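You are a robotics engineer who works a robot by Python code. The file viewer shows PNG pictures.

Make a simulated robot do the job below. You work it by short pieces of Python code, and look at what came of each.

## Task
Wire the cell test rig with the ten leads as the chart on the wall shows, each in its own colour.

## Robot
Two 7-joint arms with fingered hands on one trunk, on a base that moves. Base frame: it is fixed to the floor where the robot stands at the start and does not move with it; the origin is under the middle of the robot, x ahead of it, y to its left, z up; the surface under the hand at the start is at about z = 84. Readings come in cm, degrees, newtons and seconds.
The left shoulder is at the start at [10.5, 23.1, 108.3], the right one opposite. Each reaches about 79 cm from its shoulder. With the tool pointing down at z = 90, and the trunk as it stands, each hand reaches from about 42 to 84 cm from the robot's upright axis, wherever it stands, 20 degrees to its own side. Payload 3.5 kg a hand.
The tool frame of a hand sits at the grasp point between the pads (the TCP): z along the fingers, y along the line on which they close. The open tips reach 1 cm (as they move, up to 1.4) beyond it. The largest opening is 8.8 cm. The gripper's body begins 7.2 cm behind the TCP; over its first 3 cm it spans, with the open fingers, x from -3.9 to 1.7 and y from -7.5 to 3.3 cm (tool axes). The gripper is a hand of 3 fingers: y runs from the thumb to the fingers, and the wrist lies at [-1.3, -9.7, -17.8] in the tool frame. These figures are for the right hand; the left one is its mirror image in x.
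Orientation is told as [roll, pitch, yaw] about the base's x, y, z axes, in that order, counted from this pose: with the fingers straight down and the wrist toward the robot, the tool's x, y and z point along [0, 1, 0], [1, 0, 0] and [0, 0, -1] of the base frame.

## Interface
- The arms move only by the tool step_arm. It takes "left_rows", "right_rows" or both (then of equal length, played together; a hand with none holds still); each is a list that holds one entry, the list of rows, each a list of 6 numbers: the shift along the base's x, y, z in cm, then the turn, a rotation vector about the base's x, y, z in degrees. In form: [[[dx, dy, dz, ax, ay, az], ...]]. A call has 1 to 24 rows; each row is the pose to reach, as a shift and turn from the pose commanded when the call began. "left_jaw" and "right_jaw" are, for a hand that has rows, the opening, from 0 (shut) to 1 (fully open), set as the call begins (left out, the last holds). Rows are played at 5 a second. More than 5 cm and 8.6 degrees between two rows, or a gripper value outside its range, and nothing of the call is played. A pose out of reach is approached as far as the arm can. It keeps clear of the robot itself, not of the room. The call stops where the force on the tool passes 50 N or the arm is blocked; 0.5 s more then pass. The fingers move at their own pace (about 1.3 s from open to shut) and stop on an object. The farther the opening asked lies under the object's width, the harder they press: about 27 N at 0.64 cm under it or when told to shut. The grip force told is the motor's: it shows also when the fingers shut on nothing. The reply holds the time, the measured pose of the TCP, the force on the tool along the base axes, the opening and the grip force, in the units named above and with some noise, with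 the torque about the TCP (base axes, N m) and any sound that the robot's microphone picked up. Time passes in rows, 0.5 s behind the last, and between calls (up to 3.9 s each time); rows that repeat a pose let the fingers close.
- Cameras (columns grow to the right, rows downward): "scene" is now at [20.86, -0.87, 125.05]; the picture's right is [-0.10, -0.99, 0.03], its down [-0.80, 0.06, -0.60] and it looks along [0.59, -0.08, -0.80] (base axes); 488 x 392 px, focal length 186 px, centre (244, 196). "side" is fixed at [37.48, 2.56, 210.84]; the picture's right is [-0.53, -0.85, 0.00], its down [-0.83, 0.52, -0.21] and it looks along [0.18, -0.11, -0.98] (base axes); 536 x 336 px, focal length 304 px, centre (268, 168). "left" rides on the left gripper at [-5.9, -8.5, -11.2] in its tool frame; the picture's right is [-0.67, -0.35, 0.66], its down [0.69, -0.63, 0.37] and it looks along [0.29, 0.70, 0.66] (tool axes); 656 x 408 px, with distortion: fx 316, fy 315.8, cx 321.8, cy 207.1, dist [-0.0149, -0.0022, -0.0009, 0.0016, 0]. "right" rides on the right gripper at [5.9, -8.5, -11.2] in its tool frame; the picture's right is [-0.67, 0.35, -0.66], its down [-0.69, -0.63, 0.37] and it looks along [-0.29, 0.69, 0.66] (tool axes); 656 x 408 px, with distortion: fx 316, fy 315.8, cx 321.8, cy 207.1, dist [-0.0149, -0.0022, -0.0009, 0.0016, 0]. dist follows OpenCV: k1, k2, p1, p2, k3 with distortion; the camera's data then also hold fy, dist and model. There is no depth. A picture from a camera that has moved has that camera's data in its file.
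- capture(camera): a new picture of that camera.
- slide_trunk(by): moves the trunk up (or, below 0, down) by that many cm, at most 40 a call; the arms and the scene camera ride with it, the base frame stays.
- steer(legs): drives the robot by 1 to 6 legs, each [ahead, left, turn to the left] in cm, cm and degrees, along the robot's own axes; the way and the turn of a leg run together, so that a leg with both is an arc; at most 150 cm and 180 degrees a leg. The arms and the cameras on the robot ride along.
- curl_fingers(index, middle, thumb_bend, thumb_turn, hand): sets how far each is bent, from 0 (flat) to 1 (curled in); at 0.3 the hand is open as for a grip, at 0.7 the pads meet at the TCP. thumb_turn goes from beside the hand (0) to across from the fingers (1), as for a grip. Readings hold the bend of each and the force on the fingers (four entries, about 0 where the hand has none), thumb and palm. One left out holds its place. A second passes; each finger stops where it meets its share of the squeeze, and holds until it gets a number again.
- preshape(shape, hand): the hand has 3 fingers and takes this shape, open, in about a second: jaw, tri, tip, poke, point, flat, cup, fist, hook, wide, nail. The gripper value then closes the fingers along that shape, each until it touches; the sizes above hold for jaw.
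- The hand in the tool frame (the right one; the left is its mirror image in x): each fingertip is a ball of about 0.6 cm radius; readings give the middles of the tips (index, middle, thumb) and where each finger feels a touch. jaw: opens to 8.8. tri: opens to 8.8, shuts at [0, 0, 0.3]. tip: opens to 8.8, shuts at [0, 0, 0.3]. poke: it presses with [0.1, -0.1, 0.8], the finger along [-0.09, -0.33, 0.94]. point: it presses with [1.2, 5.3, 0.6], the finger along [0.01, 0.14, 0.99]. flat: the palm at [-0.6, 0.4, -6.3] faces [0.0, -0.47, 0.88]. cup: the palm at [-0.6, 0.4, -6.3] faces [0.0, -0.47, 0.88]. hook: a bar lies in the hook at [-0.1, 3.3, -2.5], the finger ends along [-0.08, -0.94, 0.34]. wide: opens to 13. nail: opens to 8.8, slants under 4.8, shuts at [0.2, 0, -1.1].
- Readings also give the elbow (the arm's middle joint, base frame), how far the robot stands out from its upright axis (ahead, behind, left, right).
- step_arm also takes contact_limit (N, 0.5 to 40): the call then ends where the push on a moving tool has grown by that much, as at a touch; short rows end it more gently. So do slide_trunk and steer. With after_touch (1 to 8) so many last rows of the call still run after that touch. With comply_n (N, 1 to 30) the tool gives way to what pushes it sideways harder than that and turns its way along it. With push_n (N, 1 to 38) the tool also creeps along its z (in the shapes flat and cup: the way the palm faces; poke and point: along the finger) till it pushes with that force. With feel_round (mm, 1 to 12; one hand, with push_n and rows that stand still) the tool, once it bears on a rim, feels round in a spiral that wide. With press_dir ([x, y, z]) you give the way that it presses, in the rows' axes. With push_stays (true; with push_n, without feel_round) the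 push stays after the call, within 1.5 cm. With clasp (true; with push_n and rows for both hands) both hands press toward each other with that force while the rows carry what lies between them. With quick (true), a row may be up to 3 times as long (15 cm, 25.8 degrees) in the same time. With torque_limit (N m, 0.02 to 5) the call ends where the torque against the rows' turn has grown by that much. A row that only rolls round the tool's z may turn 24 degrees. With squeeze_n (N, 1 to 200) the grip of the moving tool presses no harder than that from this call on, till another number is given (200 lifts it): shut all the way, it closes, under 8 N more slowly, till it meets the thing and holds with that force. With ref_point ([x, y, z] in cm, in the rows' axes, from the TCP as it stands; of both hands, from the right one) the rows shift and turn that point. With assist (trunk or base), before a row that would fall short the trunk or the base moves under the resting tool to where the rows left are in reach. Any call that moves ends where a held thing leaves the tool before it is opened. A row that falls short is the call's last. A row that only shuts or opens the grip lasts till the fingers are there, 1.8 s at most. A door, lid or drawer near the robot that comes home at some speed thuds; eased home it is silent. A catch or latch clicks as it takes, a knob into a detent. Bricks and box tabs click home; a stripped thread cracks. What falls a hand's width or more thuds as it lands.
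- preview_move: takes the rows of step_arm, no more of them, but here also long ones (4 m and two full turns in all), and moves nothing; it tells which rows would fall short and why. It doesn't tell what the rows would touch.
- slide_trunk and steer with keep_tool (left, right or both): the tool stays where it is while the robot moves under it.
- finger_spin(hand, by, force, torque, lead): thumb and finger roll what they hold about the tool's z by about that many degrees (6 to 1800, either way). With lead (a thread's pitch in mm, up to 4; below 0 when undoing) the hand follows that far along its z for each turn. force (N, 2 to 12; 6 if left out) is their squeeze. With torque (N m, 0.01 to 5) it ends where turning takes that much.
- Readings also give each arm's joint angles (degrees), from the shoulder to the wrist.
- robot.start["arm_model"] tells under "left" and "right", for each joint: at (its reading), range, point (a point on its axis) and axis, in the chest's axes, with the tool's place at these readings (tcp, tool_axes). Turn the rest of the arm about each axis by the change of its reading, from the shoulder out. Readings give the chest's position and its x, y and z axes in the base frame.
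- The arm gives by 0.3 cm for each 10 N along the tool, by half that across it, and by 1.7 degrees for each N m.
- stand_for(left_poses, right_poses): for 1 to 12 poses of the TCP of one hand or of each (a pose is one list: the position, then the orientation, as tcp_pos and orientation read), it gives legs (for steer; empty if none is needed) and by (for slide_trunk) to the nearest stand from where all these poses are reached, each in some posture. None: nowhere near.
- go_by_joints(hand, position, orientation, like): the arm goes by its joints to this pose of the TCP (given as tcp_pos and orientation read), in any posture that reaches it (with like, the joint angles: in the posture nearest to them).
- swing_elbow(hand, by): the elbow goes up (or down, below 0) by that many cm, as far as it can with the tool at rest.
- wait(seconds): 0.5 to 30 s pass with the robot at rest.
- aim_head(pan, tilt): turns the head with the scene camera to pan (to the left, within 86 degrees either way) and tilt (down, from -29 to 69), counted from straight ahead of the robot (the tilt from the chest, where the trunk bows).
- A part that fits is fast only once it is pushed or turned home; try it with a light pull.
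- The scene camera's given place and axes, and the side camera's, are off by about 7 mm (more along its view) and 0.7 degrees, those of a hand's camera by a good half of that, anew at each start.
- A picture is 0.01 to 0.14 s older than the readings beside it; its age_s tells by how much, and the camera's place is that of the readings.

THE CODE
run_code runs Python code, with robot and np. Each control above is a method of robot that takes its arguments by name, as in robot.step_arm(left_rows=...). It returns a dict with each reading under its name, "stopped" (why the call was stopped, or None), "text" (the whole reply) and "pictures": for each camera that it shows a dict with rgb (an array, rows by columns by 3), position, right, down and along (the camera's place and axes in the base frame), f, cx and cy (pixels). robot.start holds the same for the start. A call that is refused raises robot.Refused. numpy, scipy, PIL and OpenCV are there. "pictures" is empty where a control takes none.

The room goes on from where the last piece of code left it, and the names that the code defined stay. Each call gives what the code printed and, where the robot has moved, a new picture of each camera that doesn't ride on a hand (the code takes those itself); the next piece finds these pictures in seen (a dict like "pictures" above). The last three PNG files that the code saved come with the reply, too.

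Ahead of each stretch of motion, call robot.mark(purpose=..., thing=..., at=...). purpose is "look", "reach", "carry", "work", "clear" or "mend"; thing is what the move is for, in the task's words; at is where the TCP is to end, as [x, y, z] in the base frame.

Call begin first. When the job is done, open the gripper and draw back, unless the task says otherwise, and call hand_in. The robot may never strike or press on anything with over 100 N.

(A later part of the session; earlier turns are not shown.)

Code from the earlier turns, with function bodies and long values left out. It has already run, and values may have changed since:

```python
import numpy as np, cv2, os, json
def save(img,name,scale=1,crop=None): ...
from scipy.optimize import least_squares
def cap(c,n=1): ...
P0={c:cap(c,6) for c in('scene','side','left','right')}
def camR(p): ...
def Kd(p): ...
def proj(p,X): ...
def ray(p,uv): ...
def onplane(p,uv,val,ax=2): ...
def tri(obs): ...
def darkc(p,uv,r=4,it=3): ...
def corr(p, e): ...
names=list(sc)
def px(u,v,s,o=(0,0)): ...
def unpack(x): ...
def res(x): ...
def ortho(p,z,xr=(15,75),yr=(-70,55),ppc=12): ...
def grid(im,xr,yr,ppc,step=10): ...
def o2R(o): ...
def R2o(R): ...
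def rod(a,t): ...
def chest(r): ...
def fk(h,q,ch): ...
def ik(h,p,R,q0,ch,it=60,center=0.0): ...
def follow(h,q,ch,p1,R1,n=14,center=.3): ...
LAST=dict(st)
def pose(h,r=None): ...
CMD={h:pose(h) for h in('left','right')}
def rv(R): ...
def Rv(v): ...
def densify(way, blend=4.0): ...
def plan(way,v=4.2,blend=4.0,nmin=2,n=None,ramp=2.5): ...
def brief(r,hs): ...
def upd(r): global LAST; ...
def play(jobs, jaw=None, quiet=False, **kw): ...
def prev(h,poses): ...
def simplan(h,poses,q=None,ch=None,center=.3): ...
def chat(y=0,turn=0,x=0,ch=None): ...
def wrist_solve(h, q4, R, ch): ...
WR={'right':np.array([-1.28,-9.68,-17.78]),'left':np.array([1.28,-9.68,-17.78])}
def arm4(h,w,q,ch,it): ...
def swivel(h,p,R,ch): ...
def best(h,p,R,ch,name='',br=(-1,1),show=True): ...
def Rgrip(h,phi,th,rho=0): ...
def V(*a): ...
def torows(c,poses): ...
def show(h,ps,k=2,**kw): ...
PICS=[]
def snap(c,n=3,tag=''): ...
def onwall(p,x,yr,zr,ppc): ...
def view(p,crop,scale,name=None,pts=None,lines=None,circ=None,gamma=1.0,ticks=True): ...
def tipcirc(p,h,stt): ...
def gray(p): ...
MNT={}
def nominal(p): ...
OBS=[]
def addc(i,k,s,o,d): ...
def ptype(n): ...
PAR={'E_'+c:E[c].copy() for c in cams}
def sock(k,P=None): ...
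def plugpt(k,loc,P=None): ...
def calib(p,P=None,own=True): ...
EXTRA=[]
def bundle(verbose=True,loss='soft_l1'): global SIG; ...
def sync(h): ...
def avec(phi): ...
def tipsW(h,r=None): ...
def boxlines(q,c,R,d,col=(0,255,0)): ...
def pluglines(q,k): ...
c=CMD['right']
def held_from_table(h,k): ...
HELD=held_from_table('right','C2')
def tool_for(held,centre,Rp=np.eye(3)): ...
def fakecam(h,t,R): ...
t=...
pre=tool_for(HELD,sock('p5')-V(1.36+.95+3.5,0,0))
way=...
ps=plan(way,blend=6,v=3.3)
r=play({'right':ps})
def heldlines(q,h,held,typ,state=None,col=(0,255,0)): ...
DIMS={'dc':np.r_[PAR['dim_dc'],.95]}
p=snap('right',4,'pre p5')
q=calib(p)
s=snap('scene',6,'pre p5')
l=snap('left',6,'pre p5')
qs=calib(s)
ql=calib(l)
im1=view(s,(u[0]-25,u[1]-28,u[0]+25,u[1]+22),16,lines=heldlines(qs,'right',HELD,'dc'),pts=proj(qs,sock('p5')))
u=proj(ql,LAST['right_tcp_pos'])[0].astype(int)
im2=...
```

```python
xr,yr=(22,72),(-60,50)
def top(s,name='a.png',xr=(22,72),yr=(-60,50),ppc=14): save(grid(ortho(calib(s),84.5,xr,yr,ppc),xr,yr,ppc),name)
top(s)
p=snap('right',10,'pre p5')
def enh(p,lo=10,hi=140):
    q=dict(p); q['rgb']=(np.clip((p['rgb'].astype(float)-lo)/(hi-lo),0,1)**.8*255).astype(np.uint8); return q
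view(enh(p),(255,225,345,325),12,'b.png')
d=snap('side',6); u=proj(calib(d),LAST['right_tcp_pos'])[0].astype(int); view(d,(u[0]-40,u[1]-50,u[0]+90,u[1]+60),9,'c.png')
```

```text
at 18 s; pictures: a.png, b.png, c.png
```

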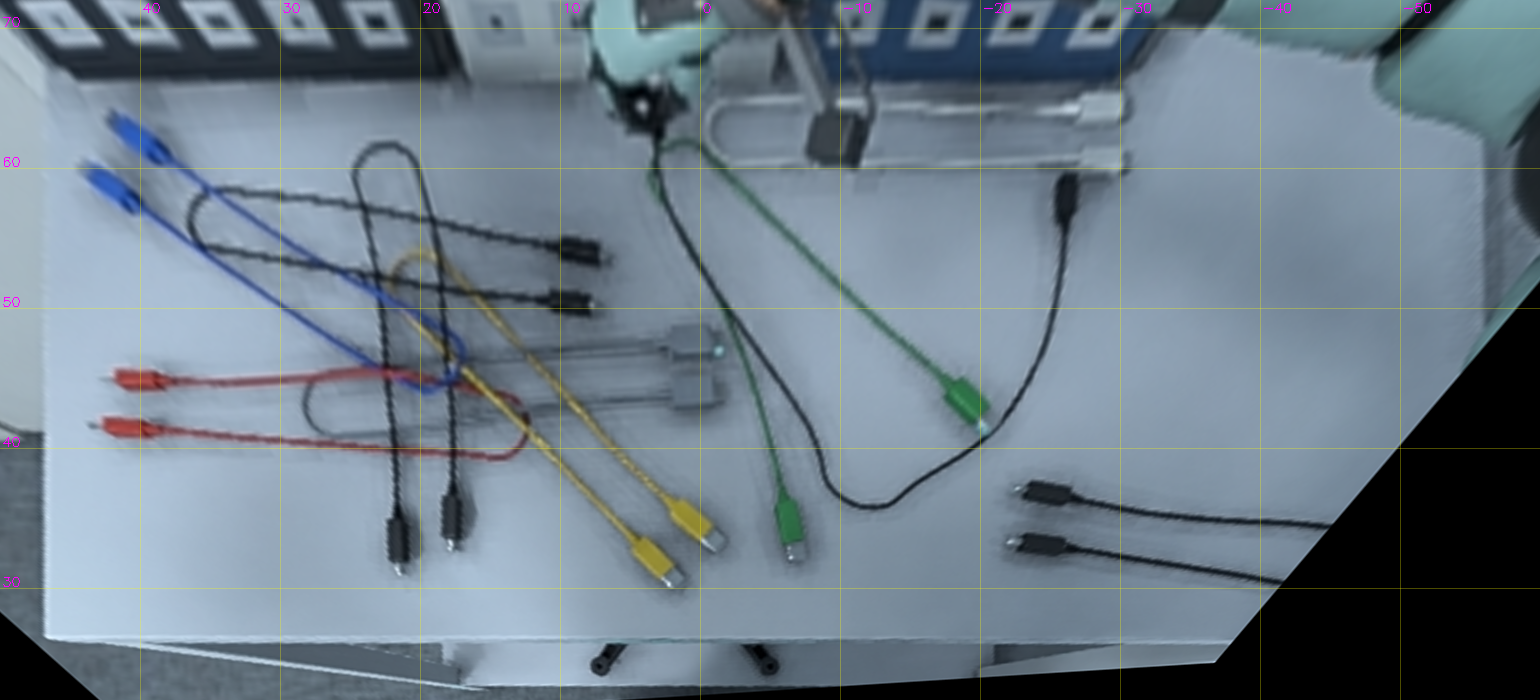

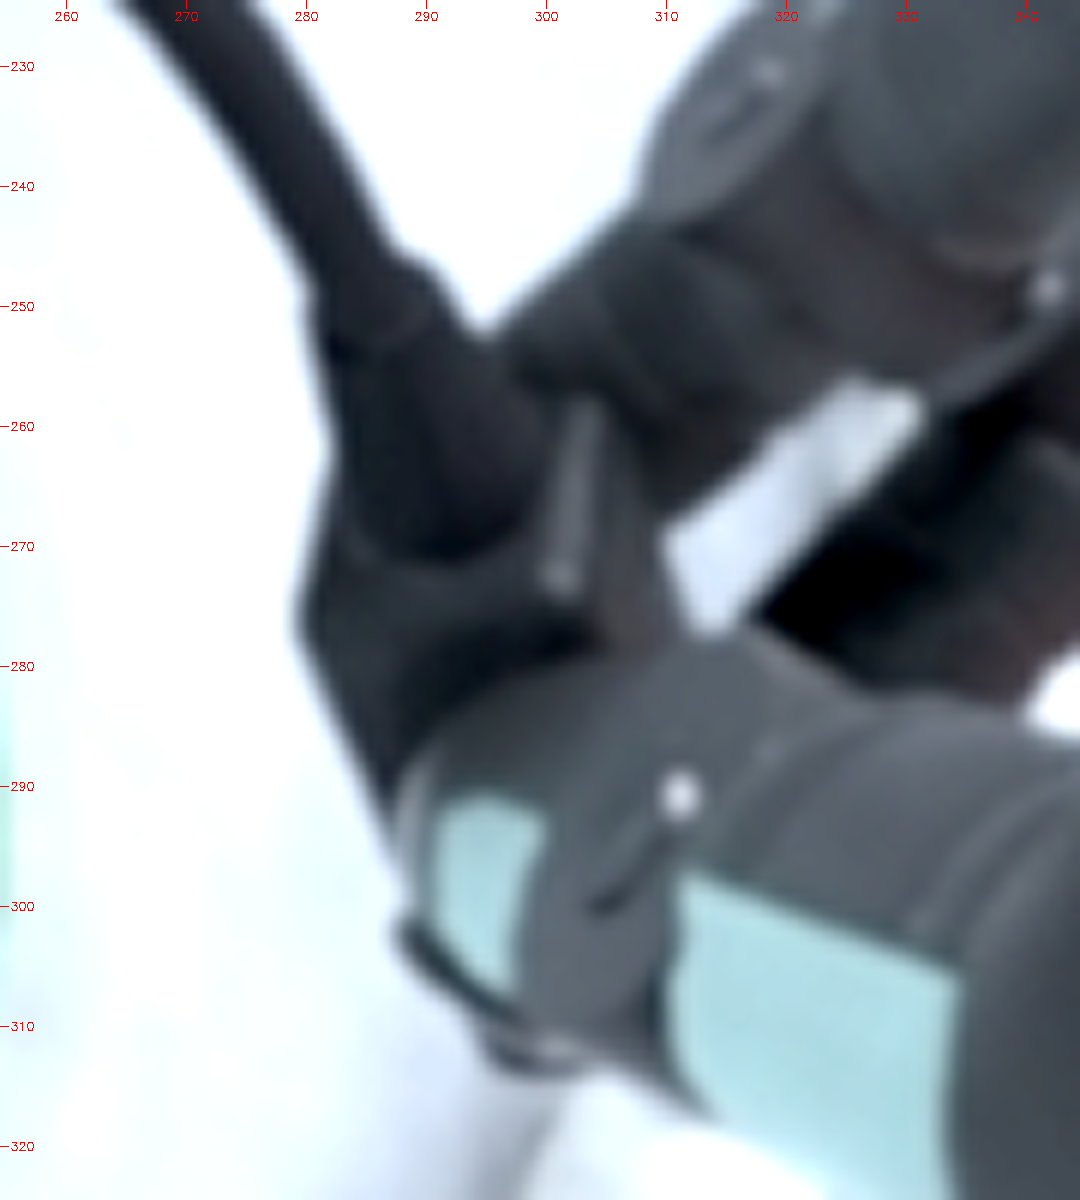

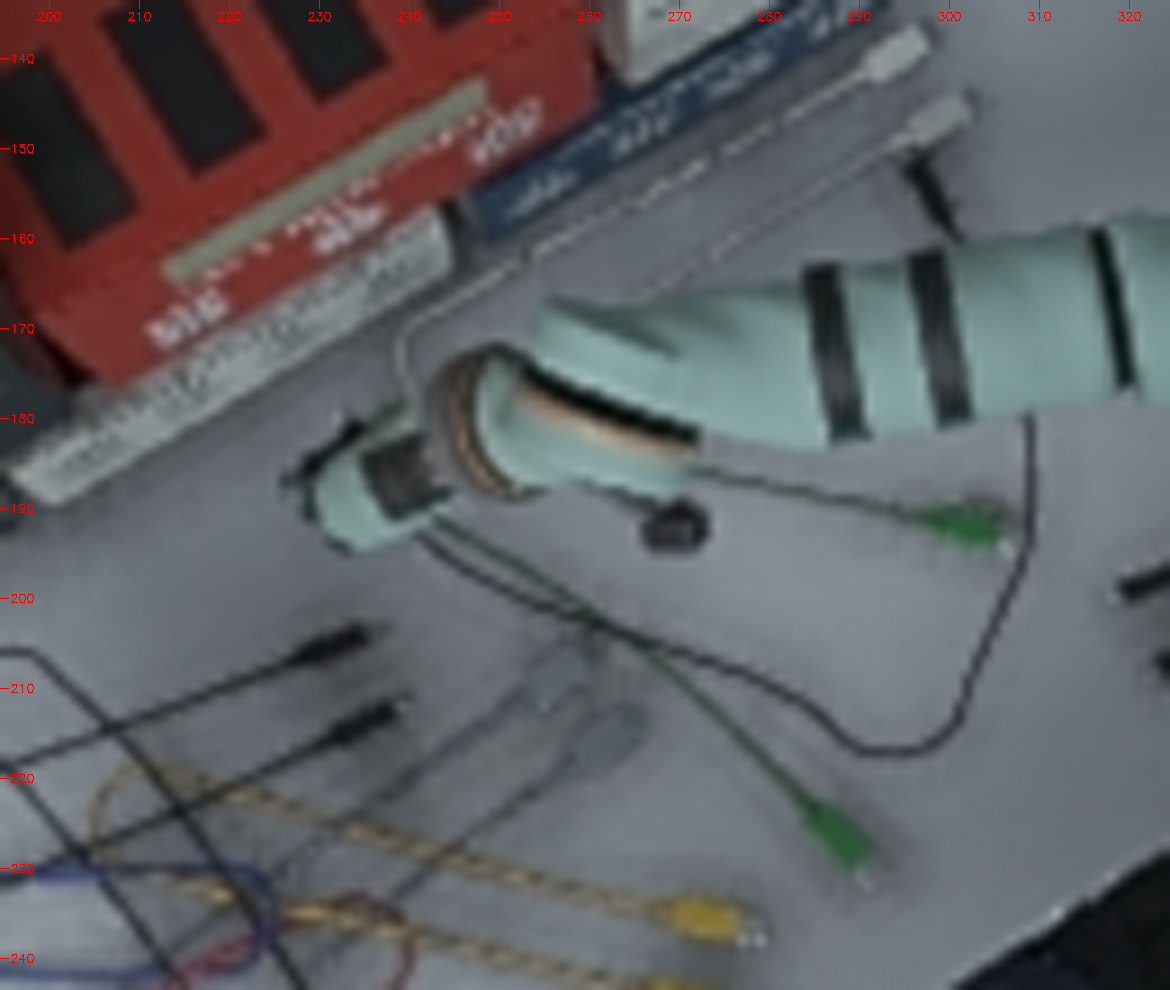

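```python
def axis_s(q,c,a,uv):
    v=ray(q,uv)[0]; A=np.c_[a,-v]; s_=np.linalg.lstsq(A,q['position']-c,rcond=None)[0]; return s_[0],np.linalg.norm(A@s_-(q['position']-c))
c2=plugpt('C2',(0,0,0)); a2=avec(PAR['pl_C2'][2])
print('relief end',axis_s(calib(PICS[14]),c2,a2,(282.3,245.7)),axis_s(calib(PICS[4]),c2,a2,(200,289.5)),'pin end',axis_s(calib(PICS[4]),c2,a2,(241.5,338.5)))
CM={'f':1,'b':-1,'l':1,'r':-1,'t':1,'u':-1,'0':0}
def toolcam(p):
    q=calib(p,own=False); t,R=pose(p['cam'],p['state']); o=dict(q); o['position']=R.T@(q['position']-t); o['right'],o['down'],o['along']=(R.T@camR(q)).T; return o
def fit_held(p,typ,held0,pts={},edges=[],axis=[],ymid=None,sig=(.25,.25,.25,8,15,8),extra=None):
    # pts {'brt':uv}; edges [('0ru',uv)], 0 marks the running direction; axis [(s or None,uv)]
    q=toolcam(p); d=DIMS[typ][:3]
    def mk(x): return held0[0]+held0[1]@x[:3],held0[1]@Rv(x[3:])
    def res(x):
        c,R=mk(x); r=[]
        for n,uv in pts.items(): r+=list((proj(q,c+R@(V(*[CM[k] for k in n])*d/2))[0]-uv)/.8)
        for n,uv in edges:
            l=V(*[CM[k] for k in n]); e=(l==0)*1.; A,B=proj(q,[c+R@((l+e)*d/2),c+R@((l-e)*d/2)]); t=(B-A)/np.linalg.norm(B-A); w=np.array(uv)-A; r.append((t[0]*w[1]-t[1]*w[0])/.5)
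        for s_,uv in axis:
            if s_ is not None: r+=list((proj(q,c+R[:,0]*s_)[0]-uv)/.7)
            else:
                A,B=proj(q,[c,c-2*R[:,0]]); t=(B-A)/np.linalg.norm(B-A); w=np.array(uv)-A; r.append((t[0]*w[1]-t[1]*w[0])/.6)
        if ymid is not None: r.append((R[:,1]@(np.array(ymid)-c))/.07)
        if extra: r+=list(extra(c,R))
        return np.r_[r,x/np.array(sig)]
    s=least_squares(res,np.zeros(6)); C=np.linalg.inv(s.jac.T@s.jac); L=d[0]/2+DIMS[typ][3]
    G=np.zeros((2,6)); G[0,1]=G[1,2]=1; G[0,5]=np.radians(L); G[1,4]=-np.radians(L)
    print('change (a,l,u,roll,pitch down,yaw)',s.x,'+-',np.sqrt(np.diag(C)),'tip sd',np.sqrt(np.diag(G@C@G.T)),'res',s.fun.round(1))
    return mk(s.x)
tp=np.array(LAST['right_fingertips'])
H1=fit_held(p,'dc',HELD,pts={'bru':(278.7,276.3),'brt':(302.3,275),'blt':(304.5,256),'fru':(295.5,314)},edges=[('0lt',(309.7,269.5)),('0lt',(312,277)),('0ru',(286.8,294)),('b0u',(281.8,263))],axis=[(-2.45,(285.3,249.3))],ymid=(tp[0]+tp[2])/2)
view(enh(p),(255,225,345,325),12,'b.png',lines=heldlines(calib(p,own=False),'right',H1,'dc'))
```

```text
relief end (np.float64(-2.41527310088875), np.float64(0.00038596330424480715)) (np.float64(-2.4879768111407685), np.float64(0.017343594785218432)) pin end (np.float64(2.2020769801057876), np.float64(0.0646190624261936))
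change (a,l,u,roll,pitch down,yaw) [ -0.1   -0.12  -0.09 -17.03   8.2   -0.49] +- [0.06 0.04 0.05 1.51 0.77 0.98] tip sd [0.06 0.06] res [ 0.1 -0.1  0.  -1.3  0.6  2.1  0.2 -0.9  0.7 -0.1 -0.1  0.3 -0.4 -0.2  0.6 -0.4 -0.5 -0.4 -2.1  0.5 -0.1]
at 18 s; pictures: b.png
```

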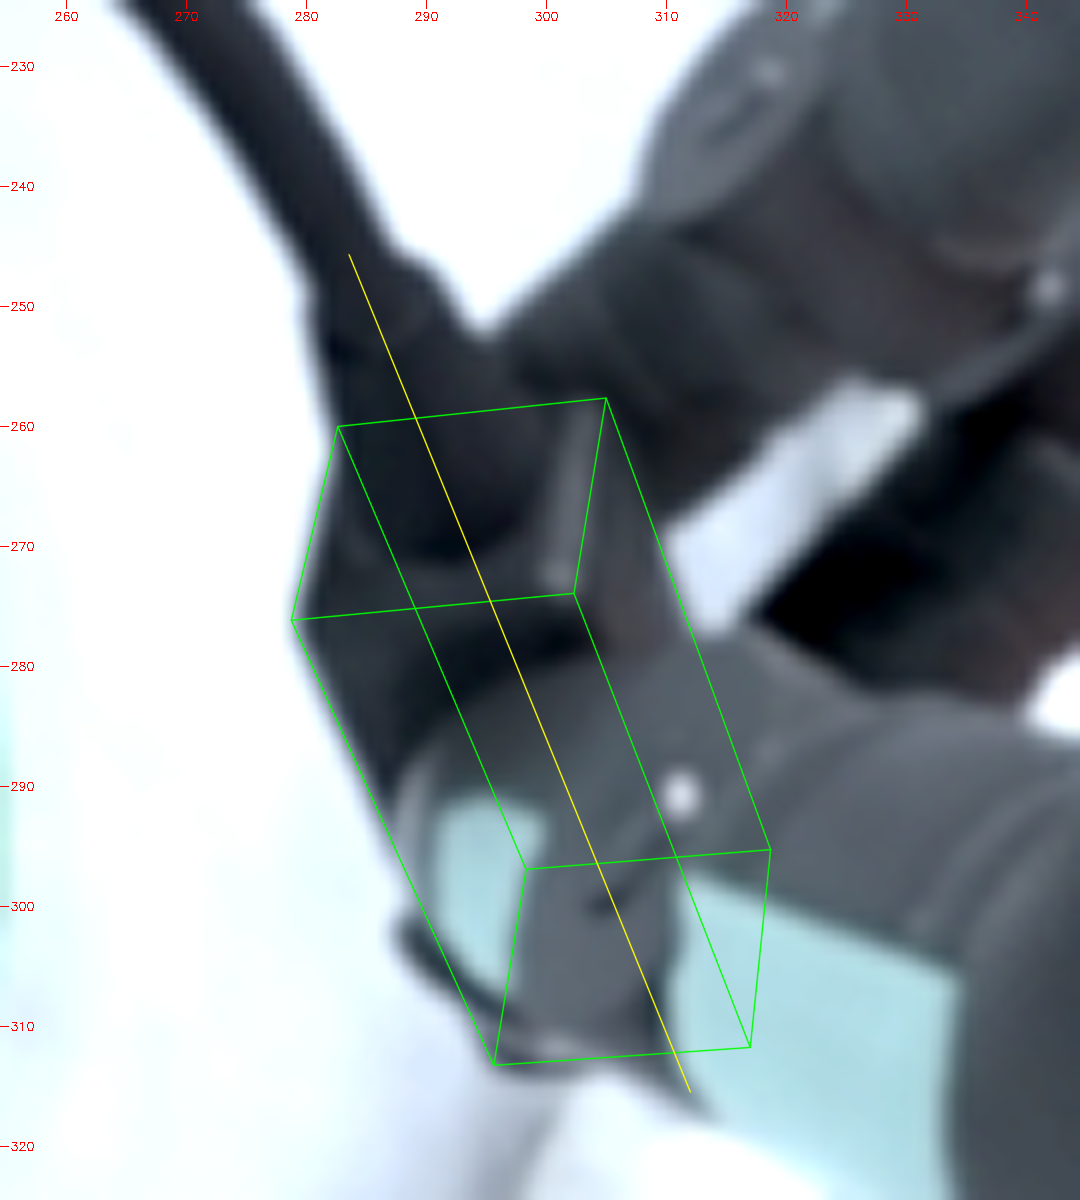

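```python
def addsock(p,ks,sig=.4,r=None):
    q=calib(p); out=[]
    for k in ks:
        g=proj(q,sock(k))[0]; dep=(sock(k)-q['position'])@camR(q)[:,2]
        rr=r or int(np.clip(round(p['f']/dep*(0.62 if KIND[k] in('dc','aud') else .95)),2,22))
        uv=darkc(p,g,rr,6); out.append(uv); print(k,(uv-g).round(1),rr,end='; ')
        OBS.append((p['id'],'sock',k,None,uv,sig))
    print(); return out
KIND={k:'dc' for k in names}; KIND.update(spk='aud',cA='aud',monV='hdmi',cV='hdmi',anU='usb',cU='usb',anL='lan',prL='lan',cL='lan',h1='lan',h2='lan',h3='lan')
o=addsock(p,['mon12','monV','spk','c19','cU','cV','cA']); OBS.append((p['id'],'sock','p5',None,px(617,781,6,(240,220)),.4))
PAR['plate']=V(2.8,2.8)
for loc,uv in(((-1,-1),(446,918)),((-1,1),(697,978))): OBS.append((p['id'],'sock','p5',loc,px(*uv,6,(240,220)),.7))
EXTRA.append(lambda P:(P['plate'][0]-P['plate'][1])/.3)
bundle()
q=calib(p); view(p,(370,50,620,210),6,'a.png',pts=o)
L=[]
for k in('p5',):
    uv=proj(q,[sock(k)+np.r_[0,np.array(l)*PAR['plate']/2] for l in((1,1),(1,-1),(-1,-1),(-1,1))]); L+=[(uv[j],uv[j-1]) for j in range(4)]
view(p,(300,320,380,390),12,'b.png',lines=L)
print(onplane(q,[(337.3,350.5),(347.3,348.5),(341,355),(343.8,344.3)],sock('p5')[0],0)-sock('p5'))
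```

```text
mon12 [-0.8 -1.4] 9; monV [ 0.5 17.9] 10; spk [ 4.  15.8] 5; c19 [-0.5 -1.5] 6; cU [1.7 8.5] 8; cV [2. 6.] 7; cA [1.6 5. ] 4; 
4 right hover C2 b rms/sig 0.60 [ 0.04  0.05  0.01 -0.04  0.04 -0.01]
5 scene chart2 rms/sig 0.45 [ 0.01 -0.02  0.03  0.03  0.02 -0.03]
7 scene work pose rms/sig 0.26 [-0.01  0.01  0.01 -0.01 -0.01  0.02]
10 scene start rms/sig 0.38 [-0.01  0.02 -0.04 -0.03 -0.01  0.01]
11 left start rms/sig 0.45 [-0.01  0.01 -0.01  0.01 -0.01 -0.01]
12 right start rms/sig 0.70 [-0.01 -0.01  0.05 -0.14  0.03  0.27]
13 side start rms/sig 0.30 [ 0.    0.   -0.   -0.    0.01 -0.  ]
14 right at C2 rms/sig 0.70 [-0.04 -0.01  0.    0.01 -0.01  0.01]
19 right pre p5 rms/sig 9.42 [-0.03  0.   -0.06  0.25 -0.04 -0.78]
E_scene [-0.22  0.51 -1.19 -0.65  0.33  0.01] +- [0.12 0.12 0.11 0.13 0.12 0.1 ]
E_left [-0.46  0.21 -0.39  0.14 -0.08 -0.15] +- [0.17 0.15 0.15 0.16 0.17 0.15]
E_right [-0.06 -0.31  0.54  0.36  0.28 -0.39] +- [0.05 0.07 0.1  0.17 0.13 0.19]
E_side [ 0.18  0.03 -0.07 -0.1   0.35 -0.09] +- [0.47 0.46 0.46 0.22 0.22 0.23]
rack [ 66.33   0.23 100.53  88.  ] +- [0.12 0.29 0.09 0.12]
zt [84.17] +- [0.06]
dim_dc [2.74 0.98 1.08] +- [0.03 0.02 0.02]
plate [3.19 2.61] +- [0.08 0.06]
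{'spk': 40.7, 'monV': 29.64, 'mon12': 17.77, 'anU': 6.29, 'an9': -1.22, 'anL': -8.74, 'prL': -22.24, 'cA': 42.29, 'cV': 36.94, 'cU': 31.84, 'c19': 26.68, 'cL': 21.48, 'p12': 13.6, 'p19': 8.39, 'p5': 3.19, 'p9': -2.01, 'h5': -10.02, 'h1': -15.42, 'h2': -20.81, 'h3': -26.23}
{'dx_mo': -0.03, 'dx_ps': -0.01, 'dx_sp': 0.04, 'dx_an': -0.04, 'dx_comp': 0.02, 'dx_pr': 0.0, 'dx_hub': 0.02}
[[ 0.   -0.08 -0.33]
 [ 0.    0.15  0.24]
 [ 0.   -0.3  -0.01]
 [ 0.    0.36 -0.06]]
at 18 s; pictures: a.png, b.png
```

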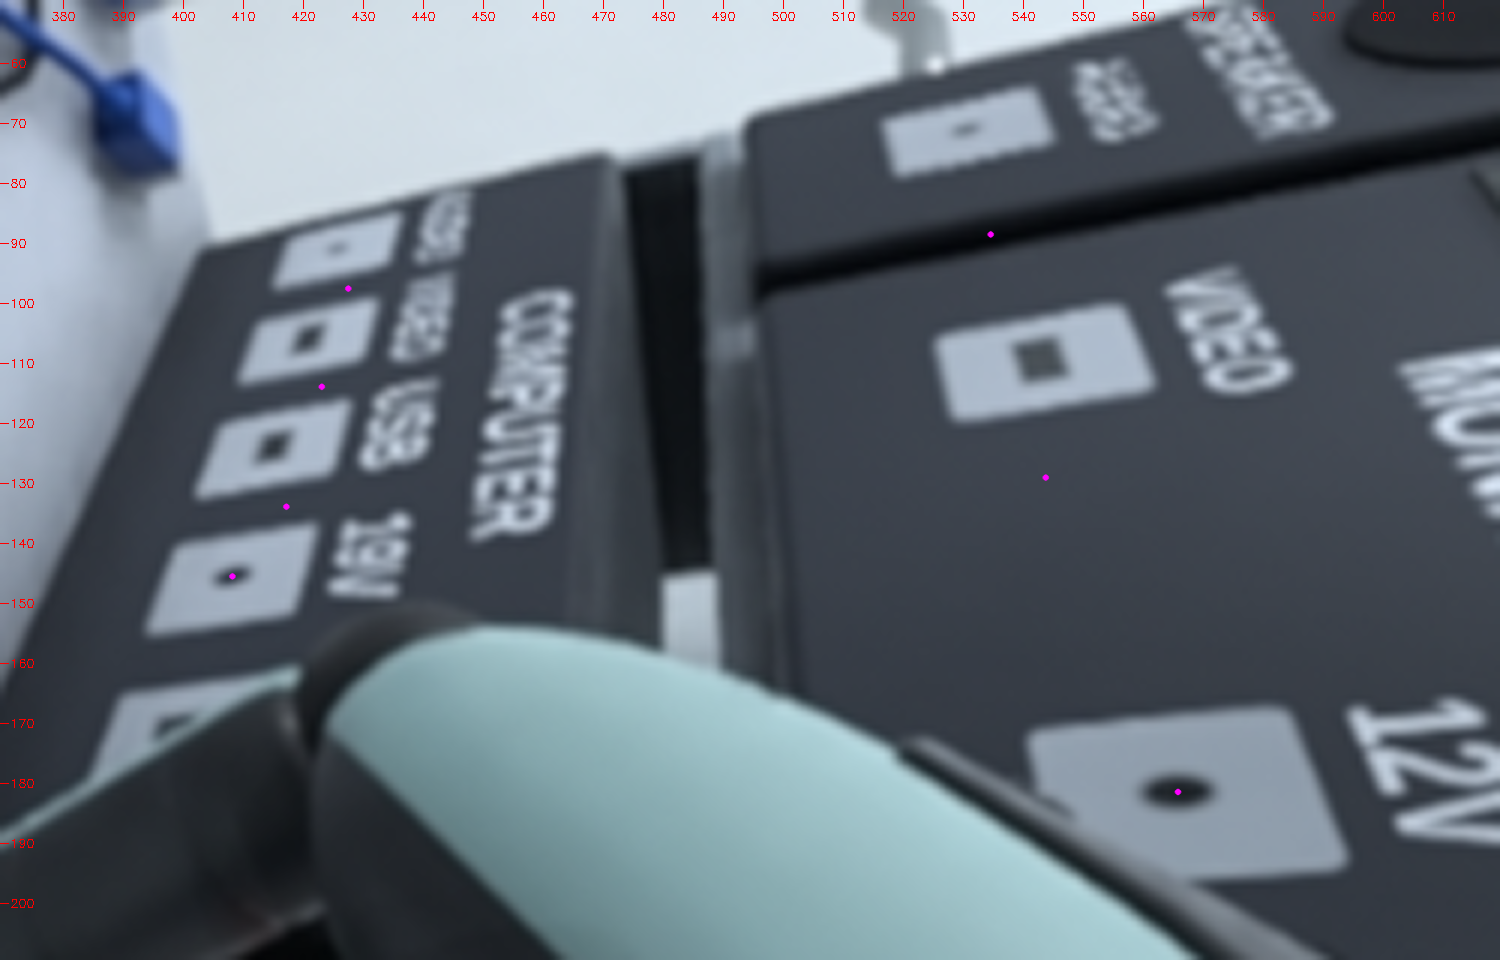

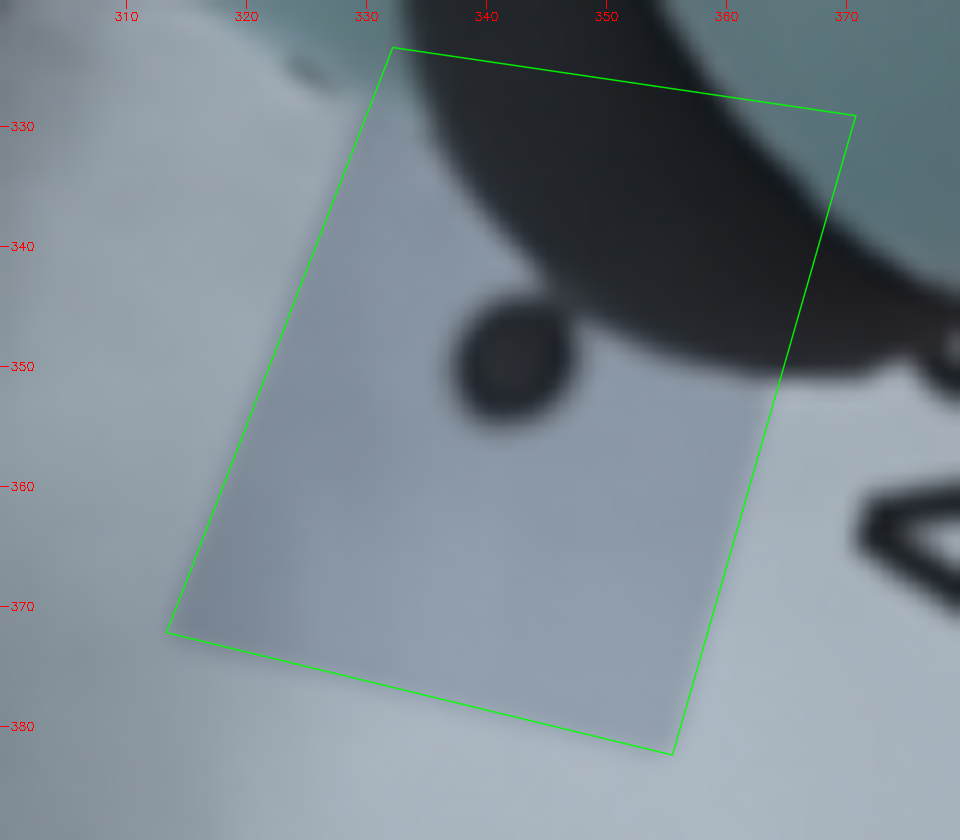

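```python
HOLE={'dc':(.32,.32),'aud':(.22,.22),'hdmi':(.75,.35),'usb':(.68,.33),'lan':(.65,.48)}
def findsock(p,k,it=5):
    q=calib(p); c=sock(k).copy(); g=gray(p); hw,hh=HOLE[KIND[k]]
    for j in range(it):
        Y,Z=np.meshgrid(np.arange(-hw-.45,hw+.451,.03),np.arange(-hh-.45,hh+.451,.03))
        uv=proj(q,c+np.c_[np.zeros(Y.size),Y.ravel(),Z.ravel()]).astype(np.float32)
        if uv.min()<1 or uv[:,0].max()>g.shape[1]-2 or uv[:,1].max()>g.shape[0]-2: return None,None,0
        w=cv2.remap(g,uv[:,0].reshape(Y.shape),uv[:,1].reshape(Y.shape),cv2.INTER_CUBIC)
        hi=np.percentile(w,80); lo=w.min(); ww=np.clip(hi-(hi-lo)*.35-w,0,(hi-lo)*.4)
        c=c+V(0,(ww*Y).sum(),(ww*Z).sum())/ww.sum()
    border=np.r_[ww[0],ww[-1],ww[:,0],ww[:,-1]]
    return proj(q,c)[0],c-sock(k),(border>0).mean()
def addsock(p,ks,sig=.4):
    out=[]
    for k in ks:
        uv,d,bad=findsock(p,k)
        if uv is None: continue
        ok=bad<.02 and np.abs(d).max()<.6; print(k,d[1:].round(2),'' if ok else 'REJ',end='; ')
        if ok: OBS.append((p['id'],'sock',k,None,uv,sig)); out.append(uv)
    print(); return out
OBS[:]=[o for o in OBS if not(o[0]==19 and o[2]!='p5')]; PAR['d_19'][:]=0
o=addsock(p,['mon12','monV','spk','c19','cU','cV','cA'])
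bundle()
view(p,(370,50,620,210),4,'a.png',pts=o)
print(sock('p5'),SIG['y_p5'])
```

```text
mon12 [0.28 0.06] ; monV [-1.8   0.09] REJ; spk [-0.79 -0.01] REJ; c19 [ 0.77 -0.2 ] REJ; cU [-1.73 -0.08] REJ; cV [-1.33 -0.04] REJ; cA [-1.13 -0.07] REJ; 
4 right hover C2 b rms/sig 0.63 [ 0.04  0.03  0.   -0.02  0.03 -0.01]
5 scene chart2 rms/sig 0.39 [ 0.01 -0.    0.    0.   -0.   -0.01]
7 scene work pose rms/sig 0.25 [-0.    0.01  0.   -0.01 -0.    0.01]
10 scene start rms/sig 0.29 [-0.01  0.   -0.01 -0.    0.01 -0.  ]
11 left start rms/sig 0.34 [-0.01  0.01 -0.01  0.   -0.01 -0.02]
12 right start rms/sig 0.50 [-0.02  0.01  0.01 -0.01 -0.02 -0.02]
13 side start rms/sig 0.36 [ 0.    0.    0.   -0.    0.01 -0.  ]
14 right at C2 rms/sig 0.73 [-0.04 -0.04  0.    0.02 -0.01  0.01]
19 right pre p5 rms/sig 0.37 [ 0.02  0.02  0.   -0.02  0.01  0.02]
E_scene [-0.04  0.61 -1.08 -0.63  0.25 -0.05] +- [0.12 0.11 0.11 0.12 0.12 0.1 ]
E_left [-0.25  0.17 -0.36  0.06 -0.08 -0.27] +- [0.16 0.14 0.15 0.16 0.17 0.15]
E_right [-0.03 -0.35  0.73  0.05  0.24 -0.15] +- [0.05 0.06 0.1  0.15 0.12 0.13]
E_side [ 0.21  0.05  0.32 -0.1   0.37 -0.16] +- [0.47 0.46 0.46 0.22 0.22 0.23]
rack [ 66.28  -0.01 100.43  87.95] +- [0.1  0.27 0.09 0.11]
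zt [84.17] +- [0.06]
dim_dc [2.71 0.97 1.07] +- [0.03 0.02 0.02]
plate [3.16 2.58] +- [0.07 0.06]
{'spk': 40.53, 'monV': 29.51, 'mon12': 17.61, 'anU': 6.17, 'an9': -1.32, 'anL': -8.82, 'prL': -22.3, 'cA': 42.07, 'cV': 36.77, 'cU': 31.69, 'c19': 26.5, 'cL': 21.34, 'p12': 13.44, 'p19': 8.25, 'p5': 3.07, 'p9': -2.12, 'h5': -10.1, 'h1': -15.48, 'h2': -20.87, 'h3': -26.28}
{'dx_mo': -0.0, 'dx_ps': 0.01, 'dx_sp': 0.0, 'dx_an': -0.0, 'dx_comp': 0.02, 'dx_pr': 0.0, 'dx_hub': -0.02}
[66.29  3.07 87.95] [0.07]
at 18 s; pictures: a.png
```

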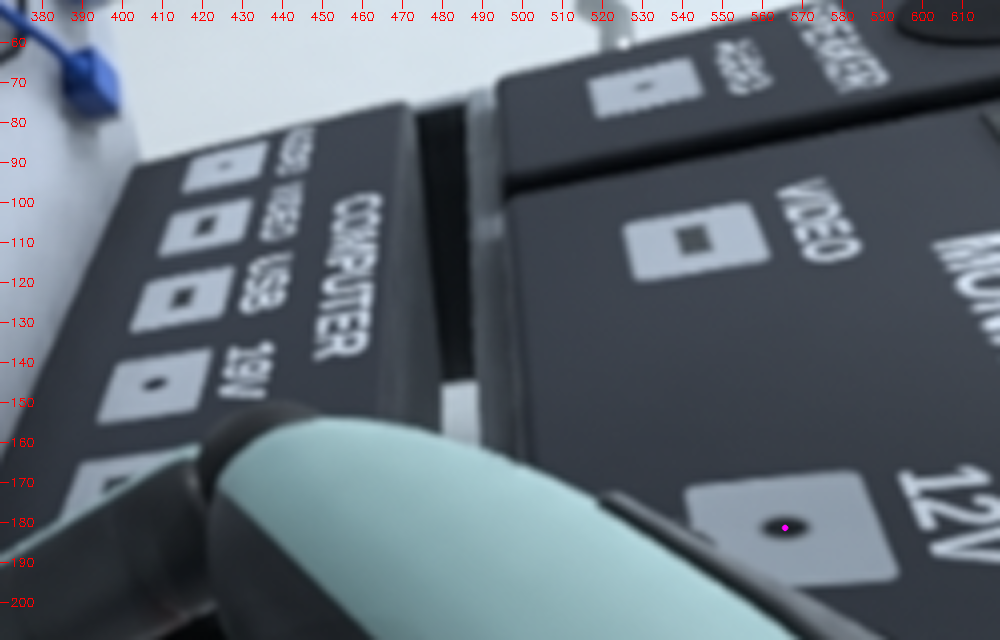

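```python
o=addsock(p,['monV','spk','c19','cU','cV','cA']); bundle(False); print(sock('p5'),PAR['E_right'],PAR['d_19'])
DIMS['dc']=np.r_[PAR['dim_dc'],.9]
HELD=H1
print('tips in plug frame',(np.array(LAST['right_fingertips'])-HELD[0])@HELD[1])
def at_gap(held,typ,k,gap,dy=0,dz=0):
    d=DIMS[typ]; return tool_for(held,sock(k)+V(-(d[0]/2+d[3]+gap),dy,dz))
def tip_err(h,held,typ,k,r=None):
    t,R=pose(h,r); d=DIMS[typ]; Rp=R@held[1]; tip=t+R@held[0]+Rp[:,0]*(d[0]/2+d[3]); return tip-sock(k),rv(Rp)
tg=at_gap(HELD,'dc','p5',.6); print(tg[0],R2o(tg[1]),tg[0]+tg[1]@WR['right'],tg[0]+tg[1]@MNT['right'][0])
ps=plan([CMD['right'],tg],v=2.5,ramp=1.5); show('right',ps)
robot.mark(purpose='carry',thing='black lead to power supply 5V',at=tg[0].round(1).tolist())
r=play({'right':ps+[ps[-1]]}); print(tip_err('right',HELD,'dc','p5'),r.get('right_touch'))
p=snap('right',8,'near p5'); q=calib(p)
view(p,(0,0,656,408),2,'a.png',pts=proj(q,[sock(k) for k in names if k not in('h1','h2','h3','prL','anL','h5')]))
view(enh(p),(255,225,355,355),9,'b.png',lines=heldlines(q,'right',HELD,'dc'),pts=proj(q,sock('p5')))
```

```text
monV [0.15 0.03] ; spk [0.2  0.06] ; c19 [ 0.15 -0.01] ; cU [ 0.18 -0.01] ; cV [ 0.38 -0.01] ; cA [ 0.32 -0.01] ; 
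[66.28  3.05 87.96] [-0.03 -0.38  0.75 -0.04  0.21 -0.17] [ 0.02  0.02  0.   -0.06  0.01  0.02]
tips in plug frame [[-1.    0.96  0.31]
 [ 0.53  0.58  1.09]
 [-0.5  -0.88  0.41]]
[62.77  3.01 88.69] [-31.42 -16.68  91.42] [ 54.93 -11.01 101.09] [52.14 -7.26 92.46]
[60.7  3.1 88.7] [  93.   42.  -72.   88. -108.   46.  136.] 0.0 el [ 39. -33. 106.] wr [ 54.  -8. 104.]
[61.9  3.  88.7] [  84.   42.  -63.   88. -110.   42.  132.] 0.0 el [ 39. -34. 102.] wr [ 55. -10. 103.]
[62.8  3.  88.7] [  79.   41.  -58.   87. -109.   39.  128.] 0.0 el [ 38. -34.  99.] wr [ 55. -11. 101.]
6 rows; max step 0.61 4.01 4.01
right tcp [62.68, 2.91, 88.85] [-31.2, -16.8, 91.0] F [-0.4, -0.3, -0.1] M [0.02, 0.01, 0.0] w 0.38 g 27.2 ff [19.7, 7.6, 0.0, 0.0, 26.1, 0.0]
   q [88.8, 45.9, -73.1, 89.3, -100.4, 27.0, 136.6] elbow [38.41, -34.67, 104.38] tips [[0.64, 0.85, 0.42], [-0.61, 0.66, 0.3], [0.06, -0.91, 0.12]]
   stopped: None | clock: 19.9 | right joints allow a turn about the tool's z of: [0.0, 0.0]
(array([-0.69, -0.12,  0.15]), array([ 0.12,  0.22, -0.35])) [[0.48, 0.64, 0.3], [-0.6, 0.56, 0.85], [0.08, -0.58, 0.28]]
at 20 s; pictures: scene, side, a.png, b.png
```

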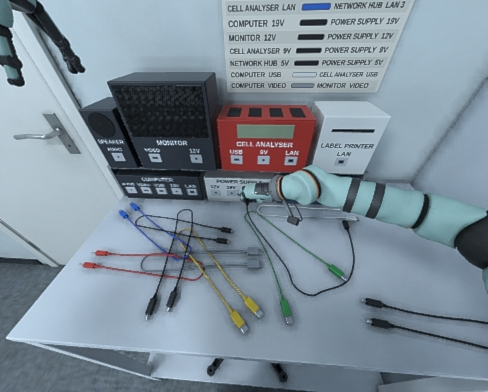

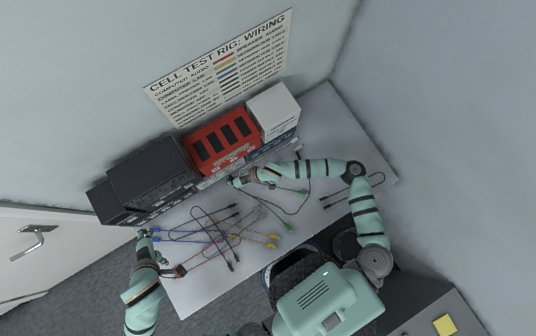

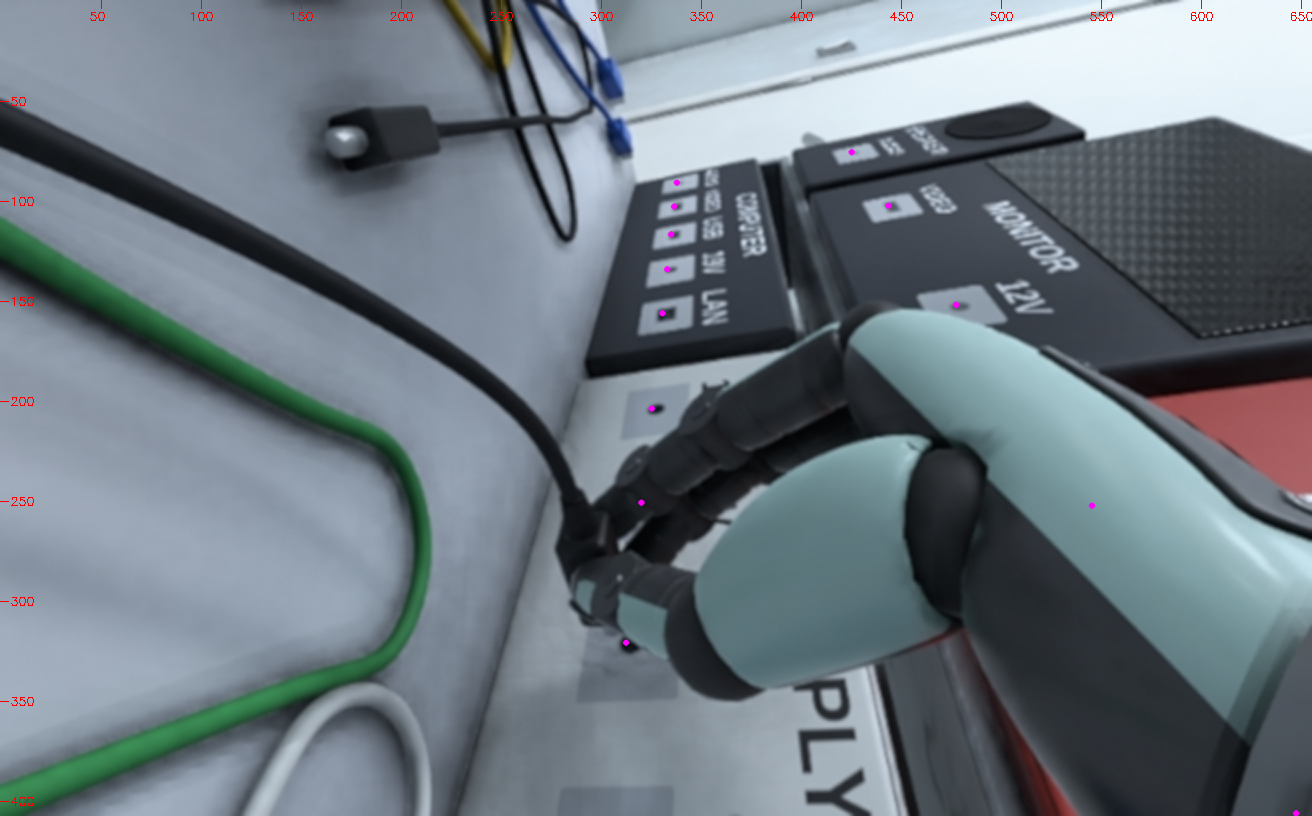

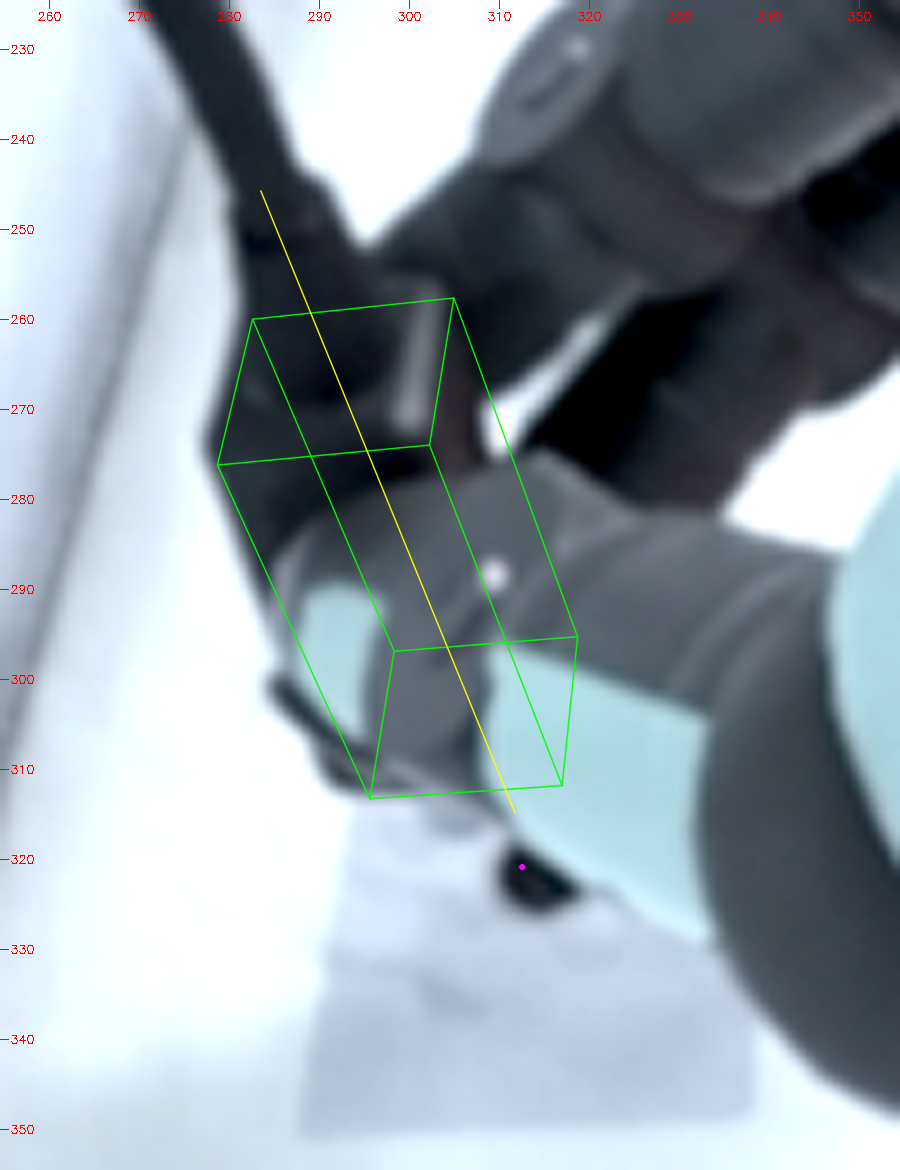

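```python
o=addsock(p,['mon12','monV','spk','c19','cU','cV','cA','cL','p12']); OBS.append((p['id'],'sock','p5',None,V(314.6,321.3),.7))
for loc,uv in(((-1,-1),(287.6,351)),((-1,1),(338.5,349))): OBS.append((p['id'],'sock','p5',loc,V(*uv),.7))
bundle(False); print(sock('p5'),PAR['E_right'],PAR['d_%d'%p['id']],PAR['d_19'],PAR['plate'])
tp=np.array(LAST['right_fingertips'])
H2=fit_held(p,'dc',HELD,pts={'bru':(277.2,273.7),'brt':(301.3,273),'blt':(303.8,254.7),'fru':(291.3,312)},edges=[('0lt',(307.7,270)),('0lt',(309.5,275)),('0ru',(284.5,294)),('b0u',(281,261))],axis=[(-2.45,(285.5,247.6)),(2.15,(305.6,312.5))],ymid=(tp[0]+tp[2])/2)
def true_tool(p):
    q=calib(p); c=toolcam(p); R=camR(q)@camR(c).T; return q['position']-R@c['position'],R
def seen_err(p,held,typ,k):
    t,R=true_tool(p); d=DIMS[typ]; Rp=R@held[1]; tip=t+R@held[0]+Rp[:,0]*(d[0]/2+d[3]); return tip-sock(k),rv(Rp)
print('true tool - reading',true_tool(p)[0]-pose('right')[0]); print('tip error, turn',seen_err(p,H2,'dc','p5'))
view(enh(p),(255,225,355,355),9,'b.png',lines=heldlines(calib(p,own=False),'right',H2,'dc'),pts=proj(calib(p),sock('p5')))
```

```text
mon12 [-0.19  0.08] ; monV [-0.27  0.13] ; spk [-0.34  0.17] ; c19 [-0.18  0.24] ; cU [-0.22  0.25] ; cV [-0.18  0.25] ; cA [-0.29  0.26] REJ; cL [-0.19  0.21] ; p12 [-0.09  0.19] ; 
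[66.24  3.03 88.05] [-0.02 -0.4   0.7  -0.04  0.19 -0.23] [-0.06 -0.04 -0.01  0.01 -0.07 -0.05] [ 0.06  0.03  0.   -0.05  0.05  0.04] [3.16 2.57]
change (a,l,u,roll,pitch down,yaw) [-0.11  0.02 -0.11 -0.44  3.71 -0.18] +- [0.07 0.06 0.03 1.44 0.5  0.68] tip sd [0.05 0.03] res [ 0.4  0.2  0.2 -0.5  0.4  2.1 -0.3 -0.6 -0.2  0.7 -0.5 -0.8  0.  -0.7  0.6 -0.   0.2 -0.4  0.1 -0.4 -0.1  0.2 -0. ]
true tool - reading [-0.05  0.01 -0.06]
tip error, turn (array([-0.82, -0.07, -0.26]), array([-0.4 ,  3.93, -0.5 ]))
at 20 s; pictures: b.png
```

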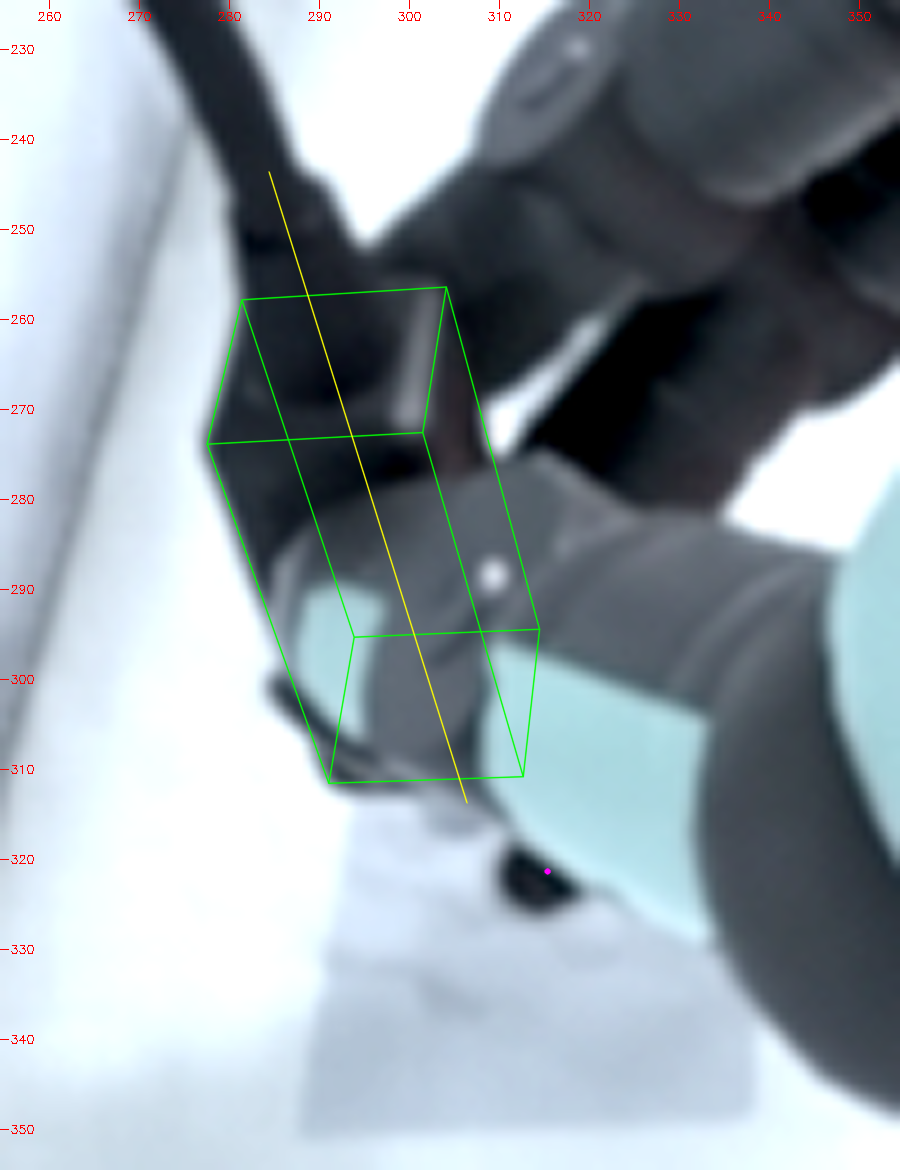

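```python
def aligned_cmd(h,p,held,typ,k,gap,dy=0,dz=0,keep_roll=False):
    # commanded pose that brings the seen plug to the socket's axis
    t,R=true_tool(p); d=DIMS[typ]; Rp=np.eye(3)
    if keep_roll: Rp=Rv([rv(R@held[1])[0],0,0])
    t2,R2=tool_for(held,sock(k)+V(-(d[0]/2+d[3]+gap),dy,dz),Rp)
    return CMD[h][0]+(t2-t),R2@R.T@CMD[h][1]
HELD=H2
a=aligned_cmd('right',p,HELD,'dc','p5',.4)
ps=plan([CMD['right'],a],n=2,ramp=1)+[(a[0]+V(x,0,0),a[1]) for x in np.arange(.2,1.61,.2)]
robot.mark(purpose='work',thing='black lead into power supply 5V',at=ps[-1][0].round(1).tolist())
r=play({'right':ps},contact_limit=7); print(r['text'].split('head pan')[1]); print(tip_err('right',HELD,'dc','p5'),r.get('right_touch'))
p=snap('right',8,'in p5'); q=calib(p)
view(enh(p),(255,225,355,355),9,'b.png',lines=heldlines(q,'right',HELD,'dc'),pts=proj(q,sock('p5')))
```

```text
right tcp [63.79, 3.19, 89.09] [-35.4, -17.2, 93.2] F [-1.8, 1.7, 1.2] M [0.02, -0.02, 0.07] w 0.36 g 27.1 ff [20.4, 6.8, 0.0, 0.2, 25.9, 0.0]
   q [87.8, 44.9, -72.1, 87.1, -98.2, 24.6, 131.0] elbow [38.46, -34.33, 104.07] tips [[0.64, 0.85, 0.42], [-0.68, 0.57, 0.3], [0.26, -1.0, 0.19]]
   stopped: stopped in row 9 (right hand): the force on the tool changed by as much as was asked; the commanded pose now lies on the row's line, as far along as the tool got | clock: 22.4 | right joints allow a turn about the tool's z of: [0.0, 0.0] | stopped in row 9 (right hand): the force on the tool changed by as much as was asked; the commanded pose now lies on the row's line, as far along as the tool got
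, tilt: [3.9, 26.9]
stopped in row 9 (right hand): the force on the tool changed by as much as was asked; the commanded pose now lies on the row's line, as far along as the tool got
(array([0.41, 0.25, 0.24]), array([ 0.22, -0.07,  0.46])) [[0.54, 0.46, 0.3], [-0.4, 0.49, 0.93], [0.3, -0.75, 0.2]]
at 22 s; pictures: scene, side, b.png
```

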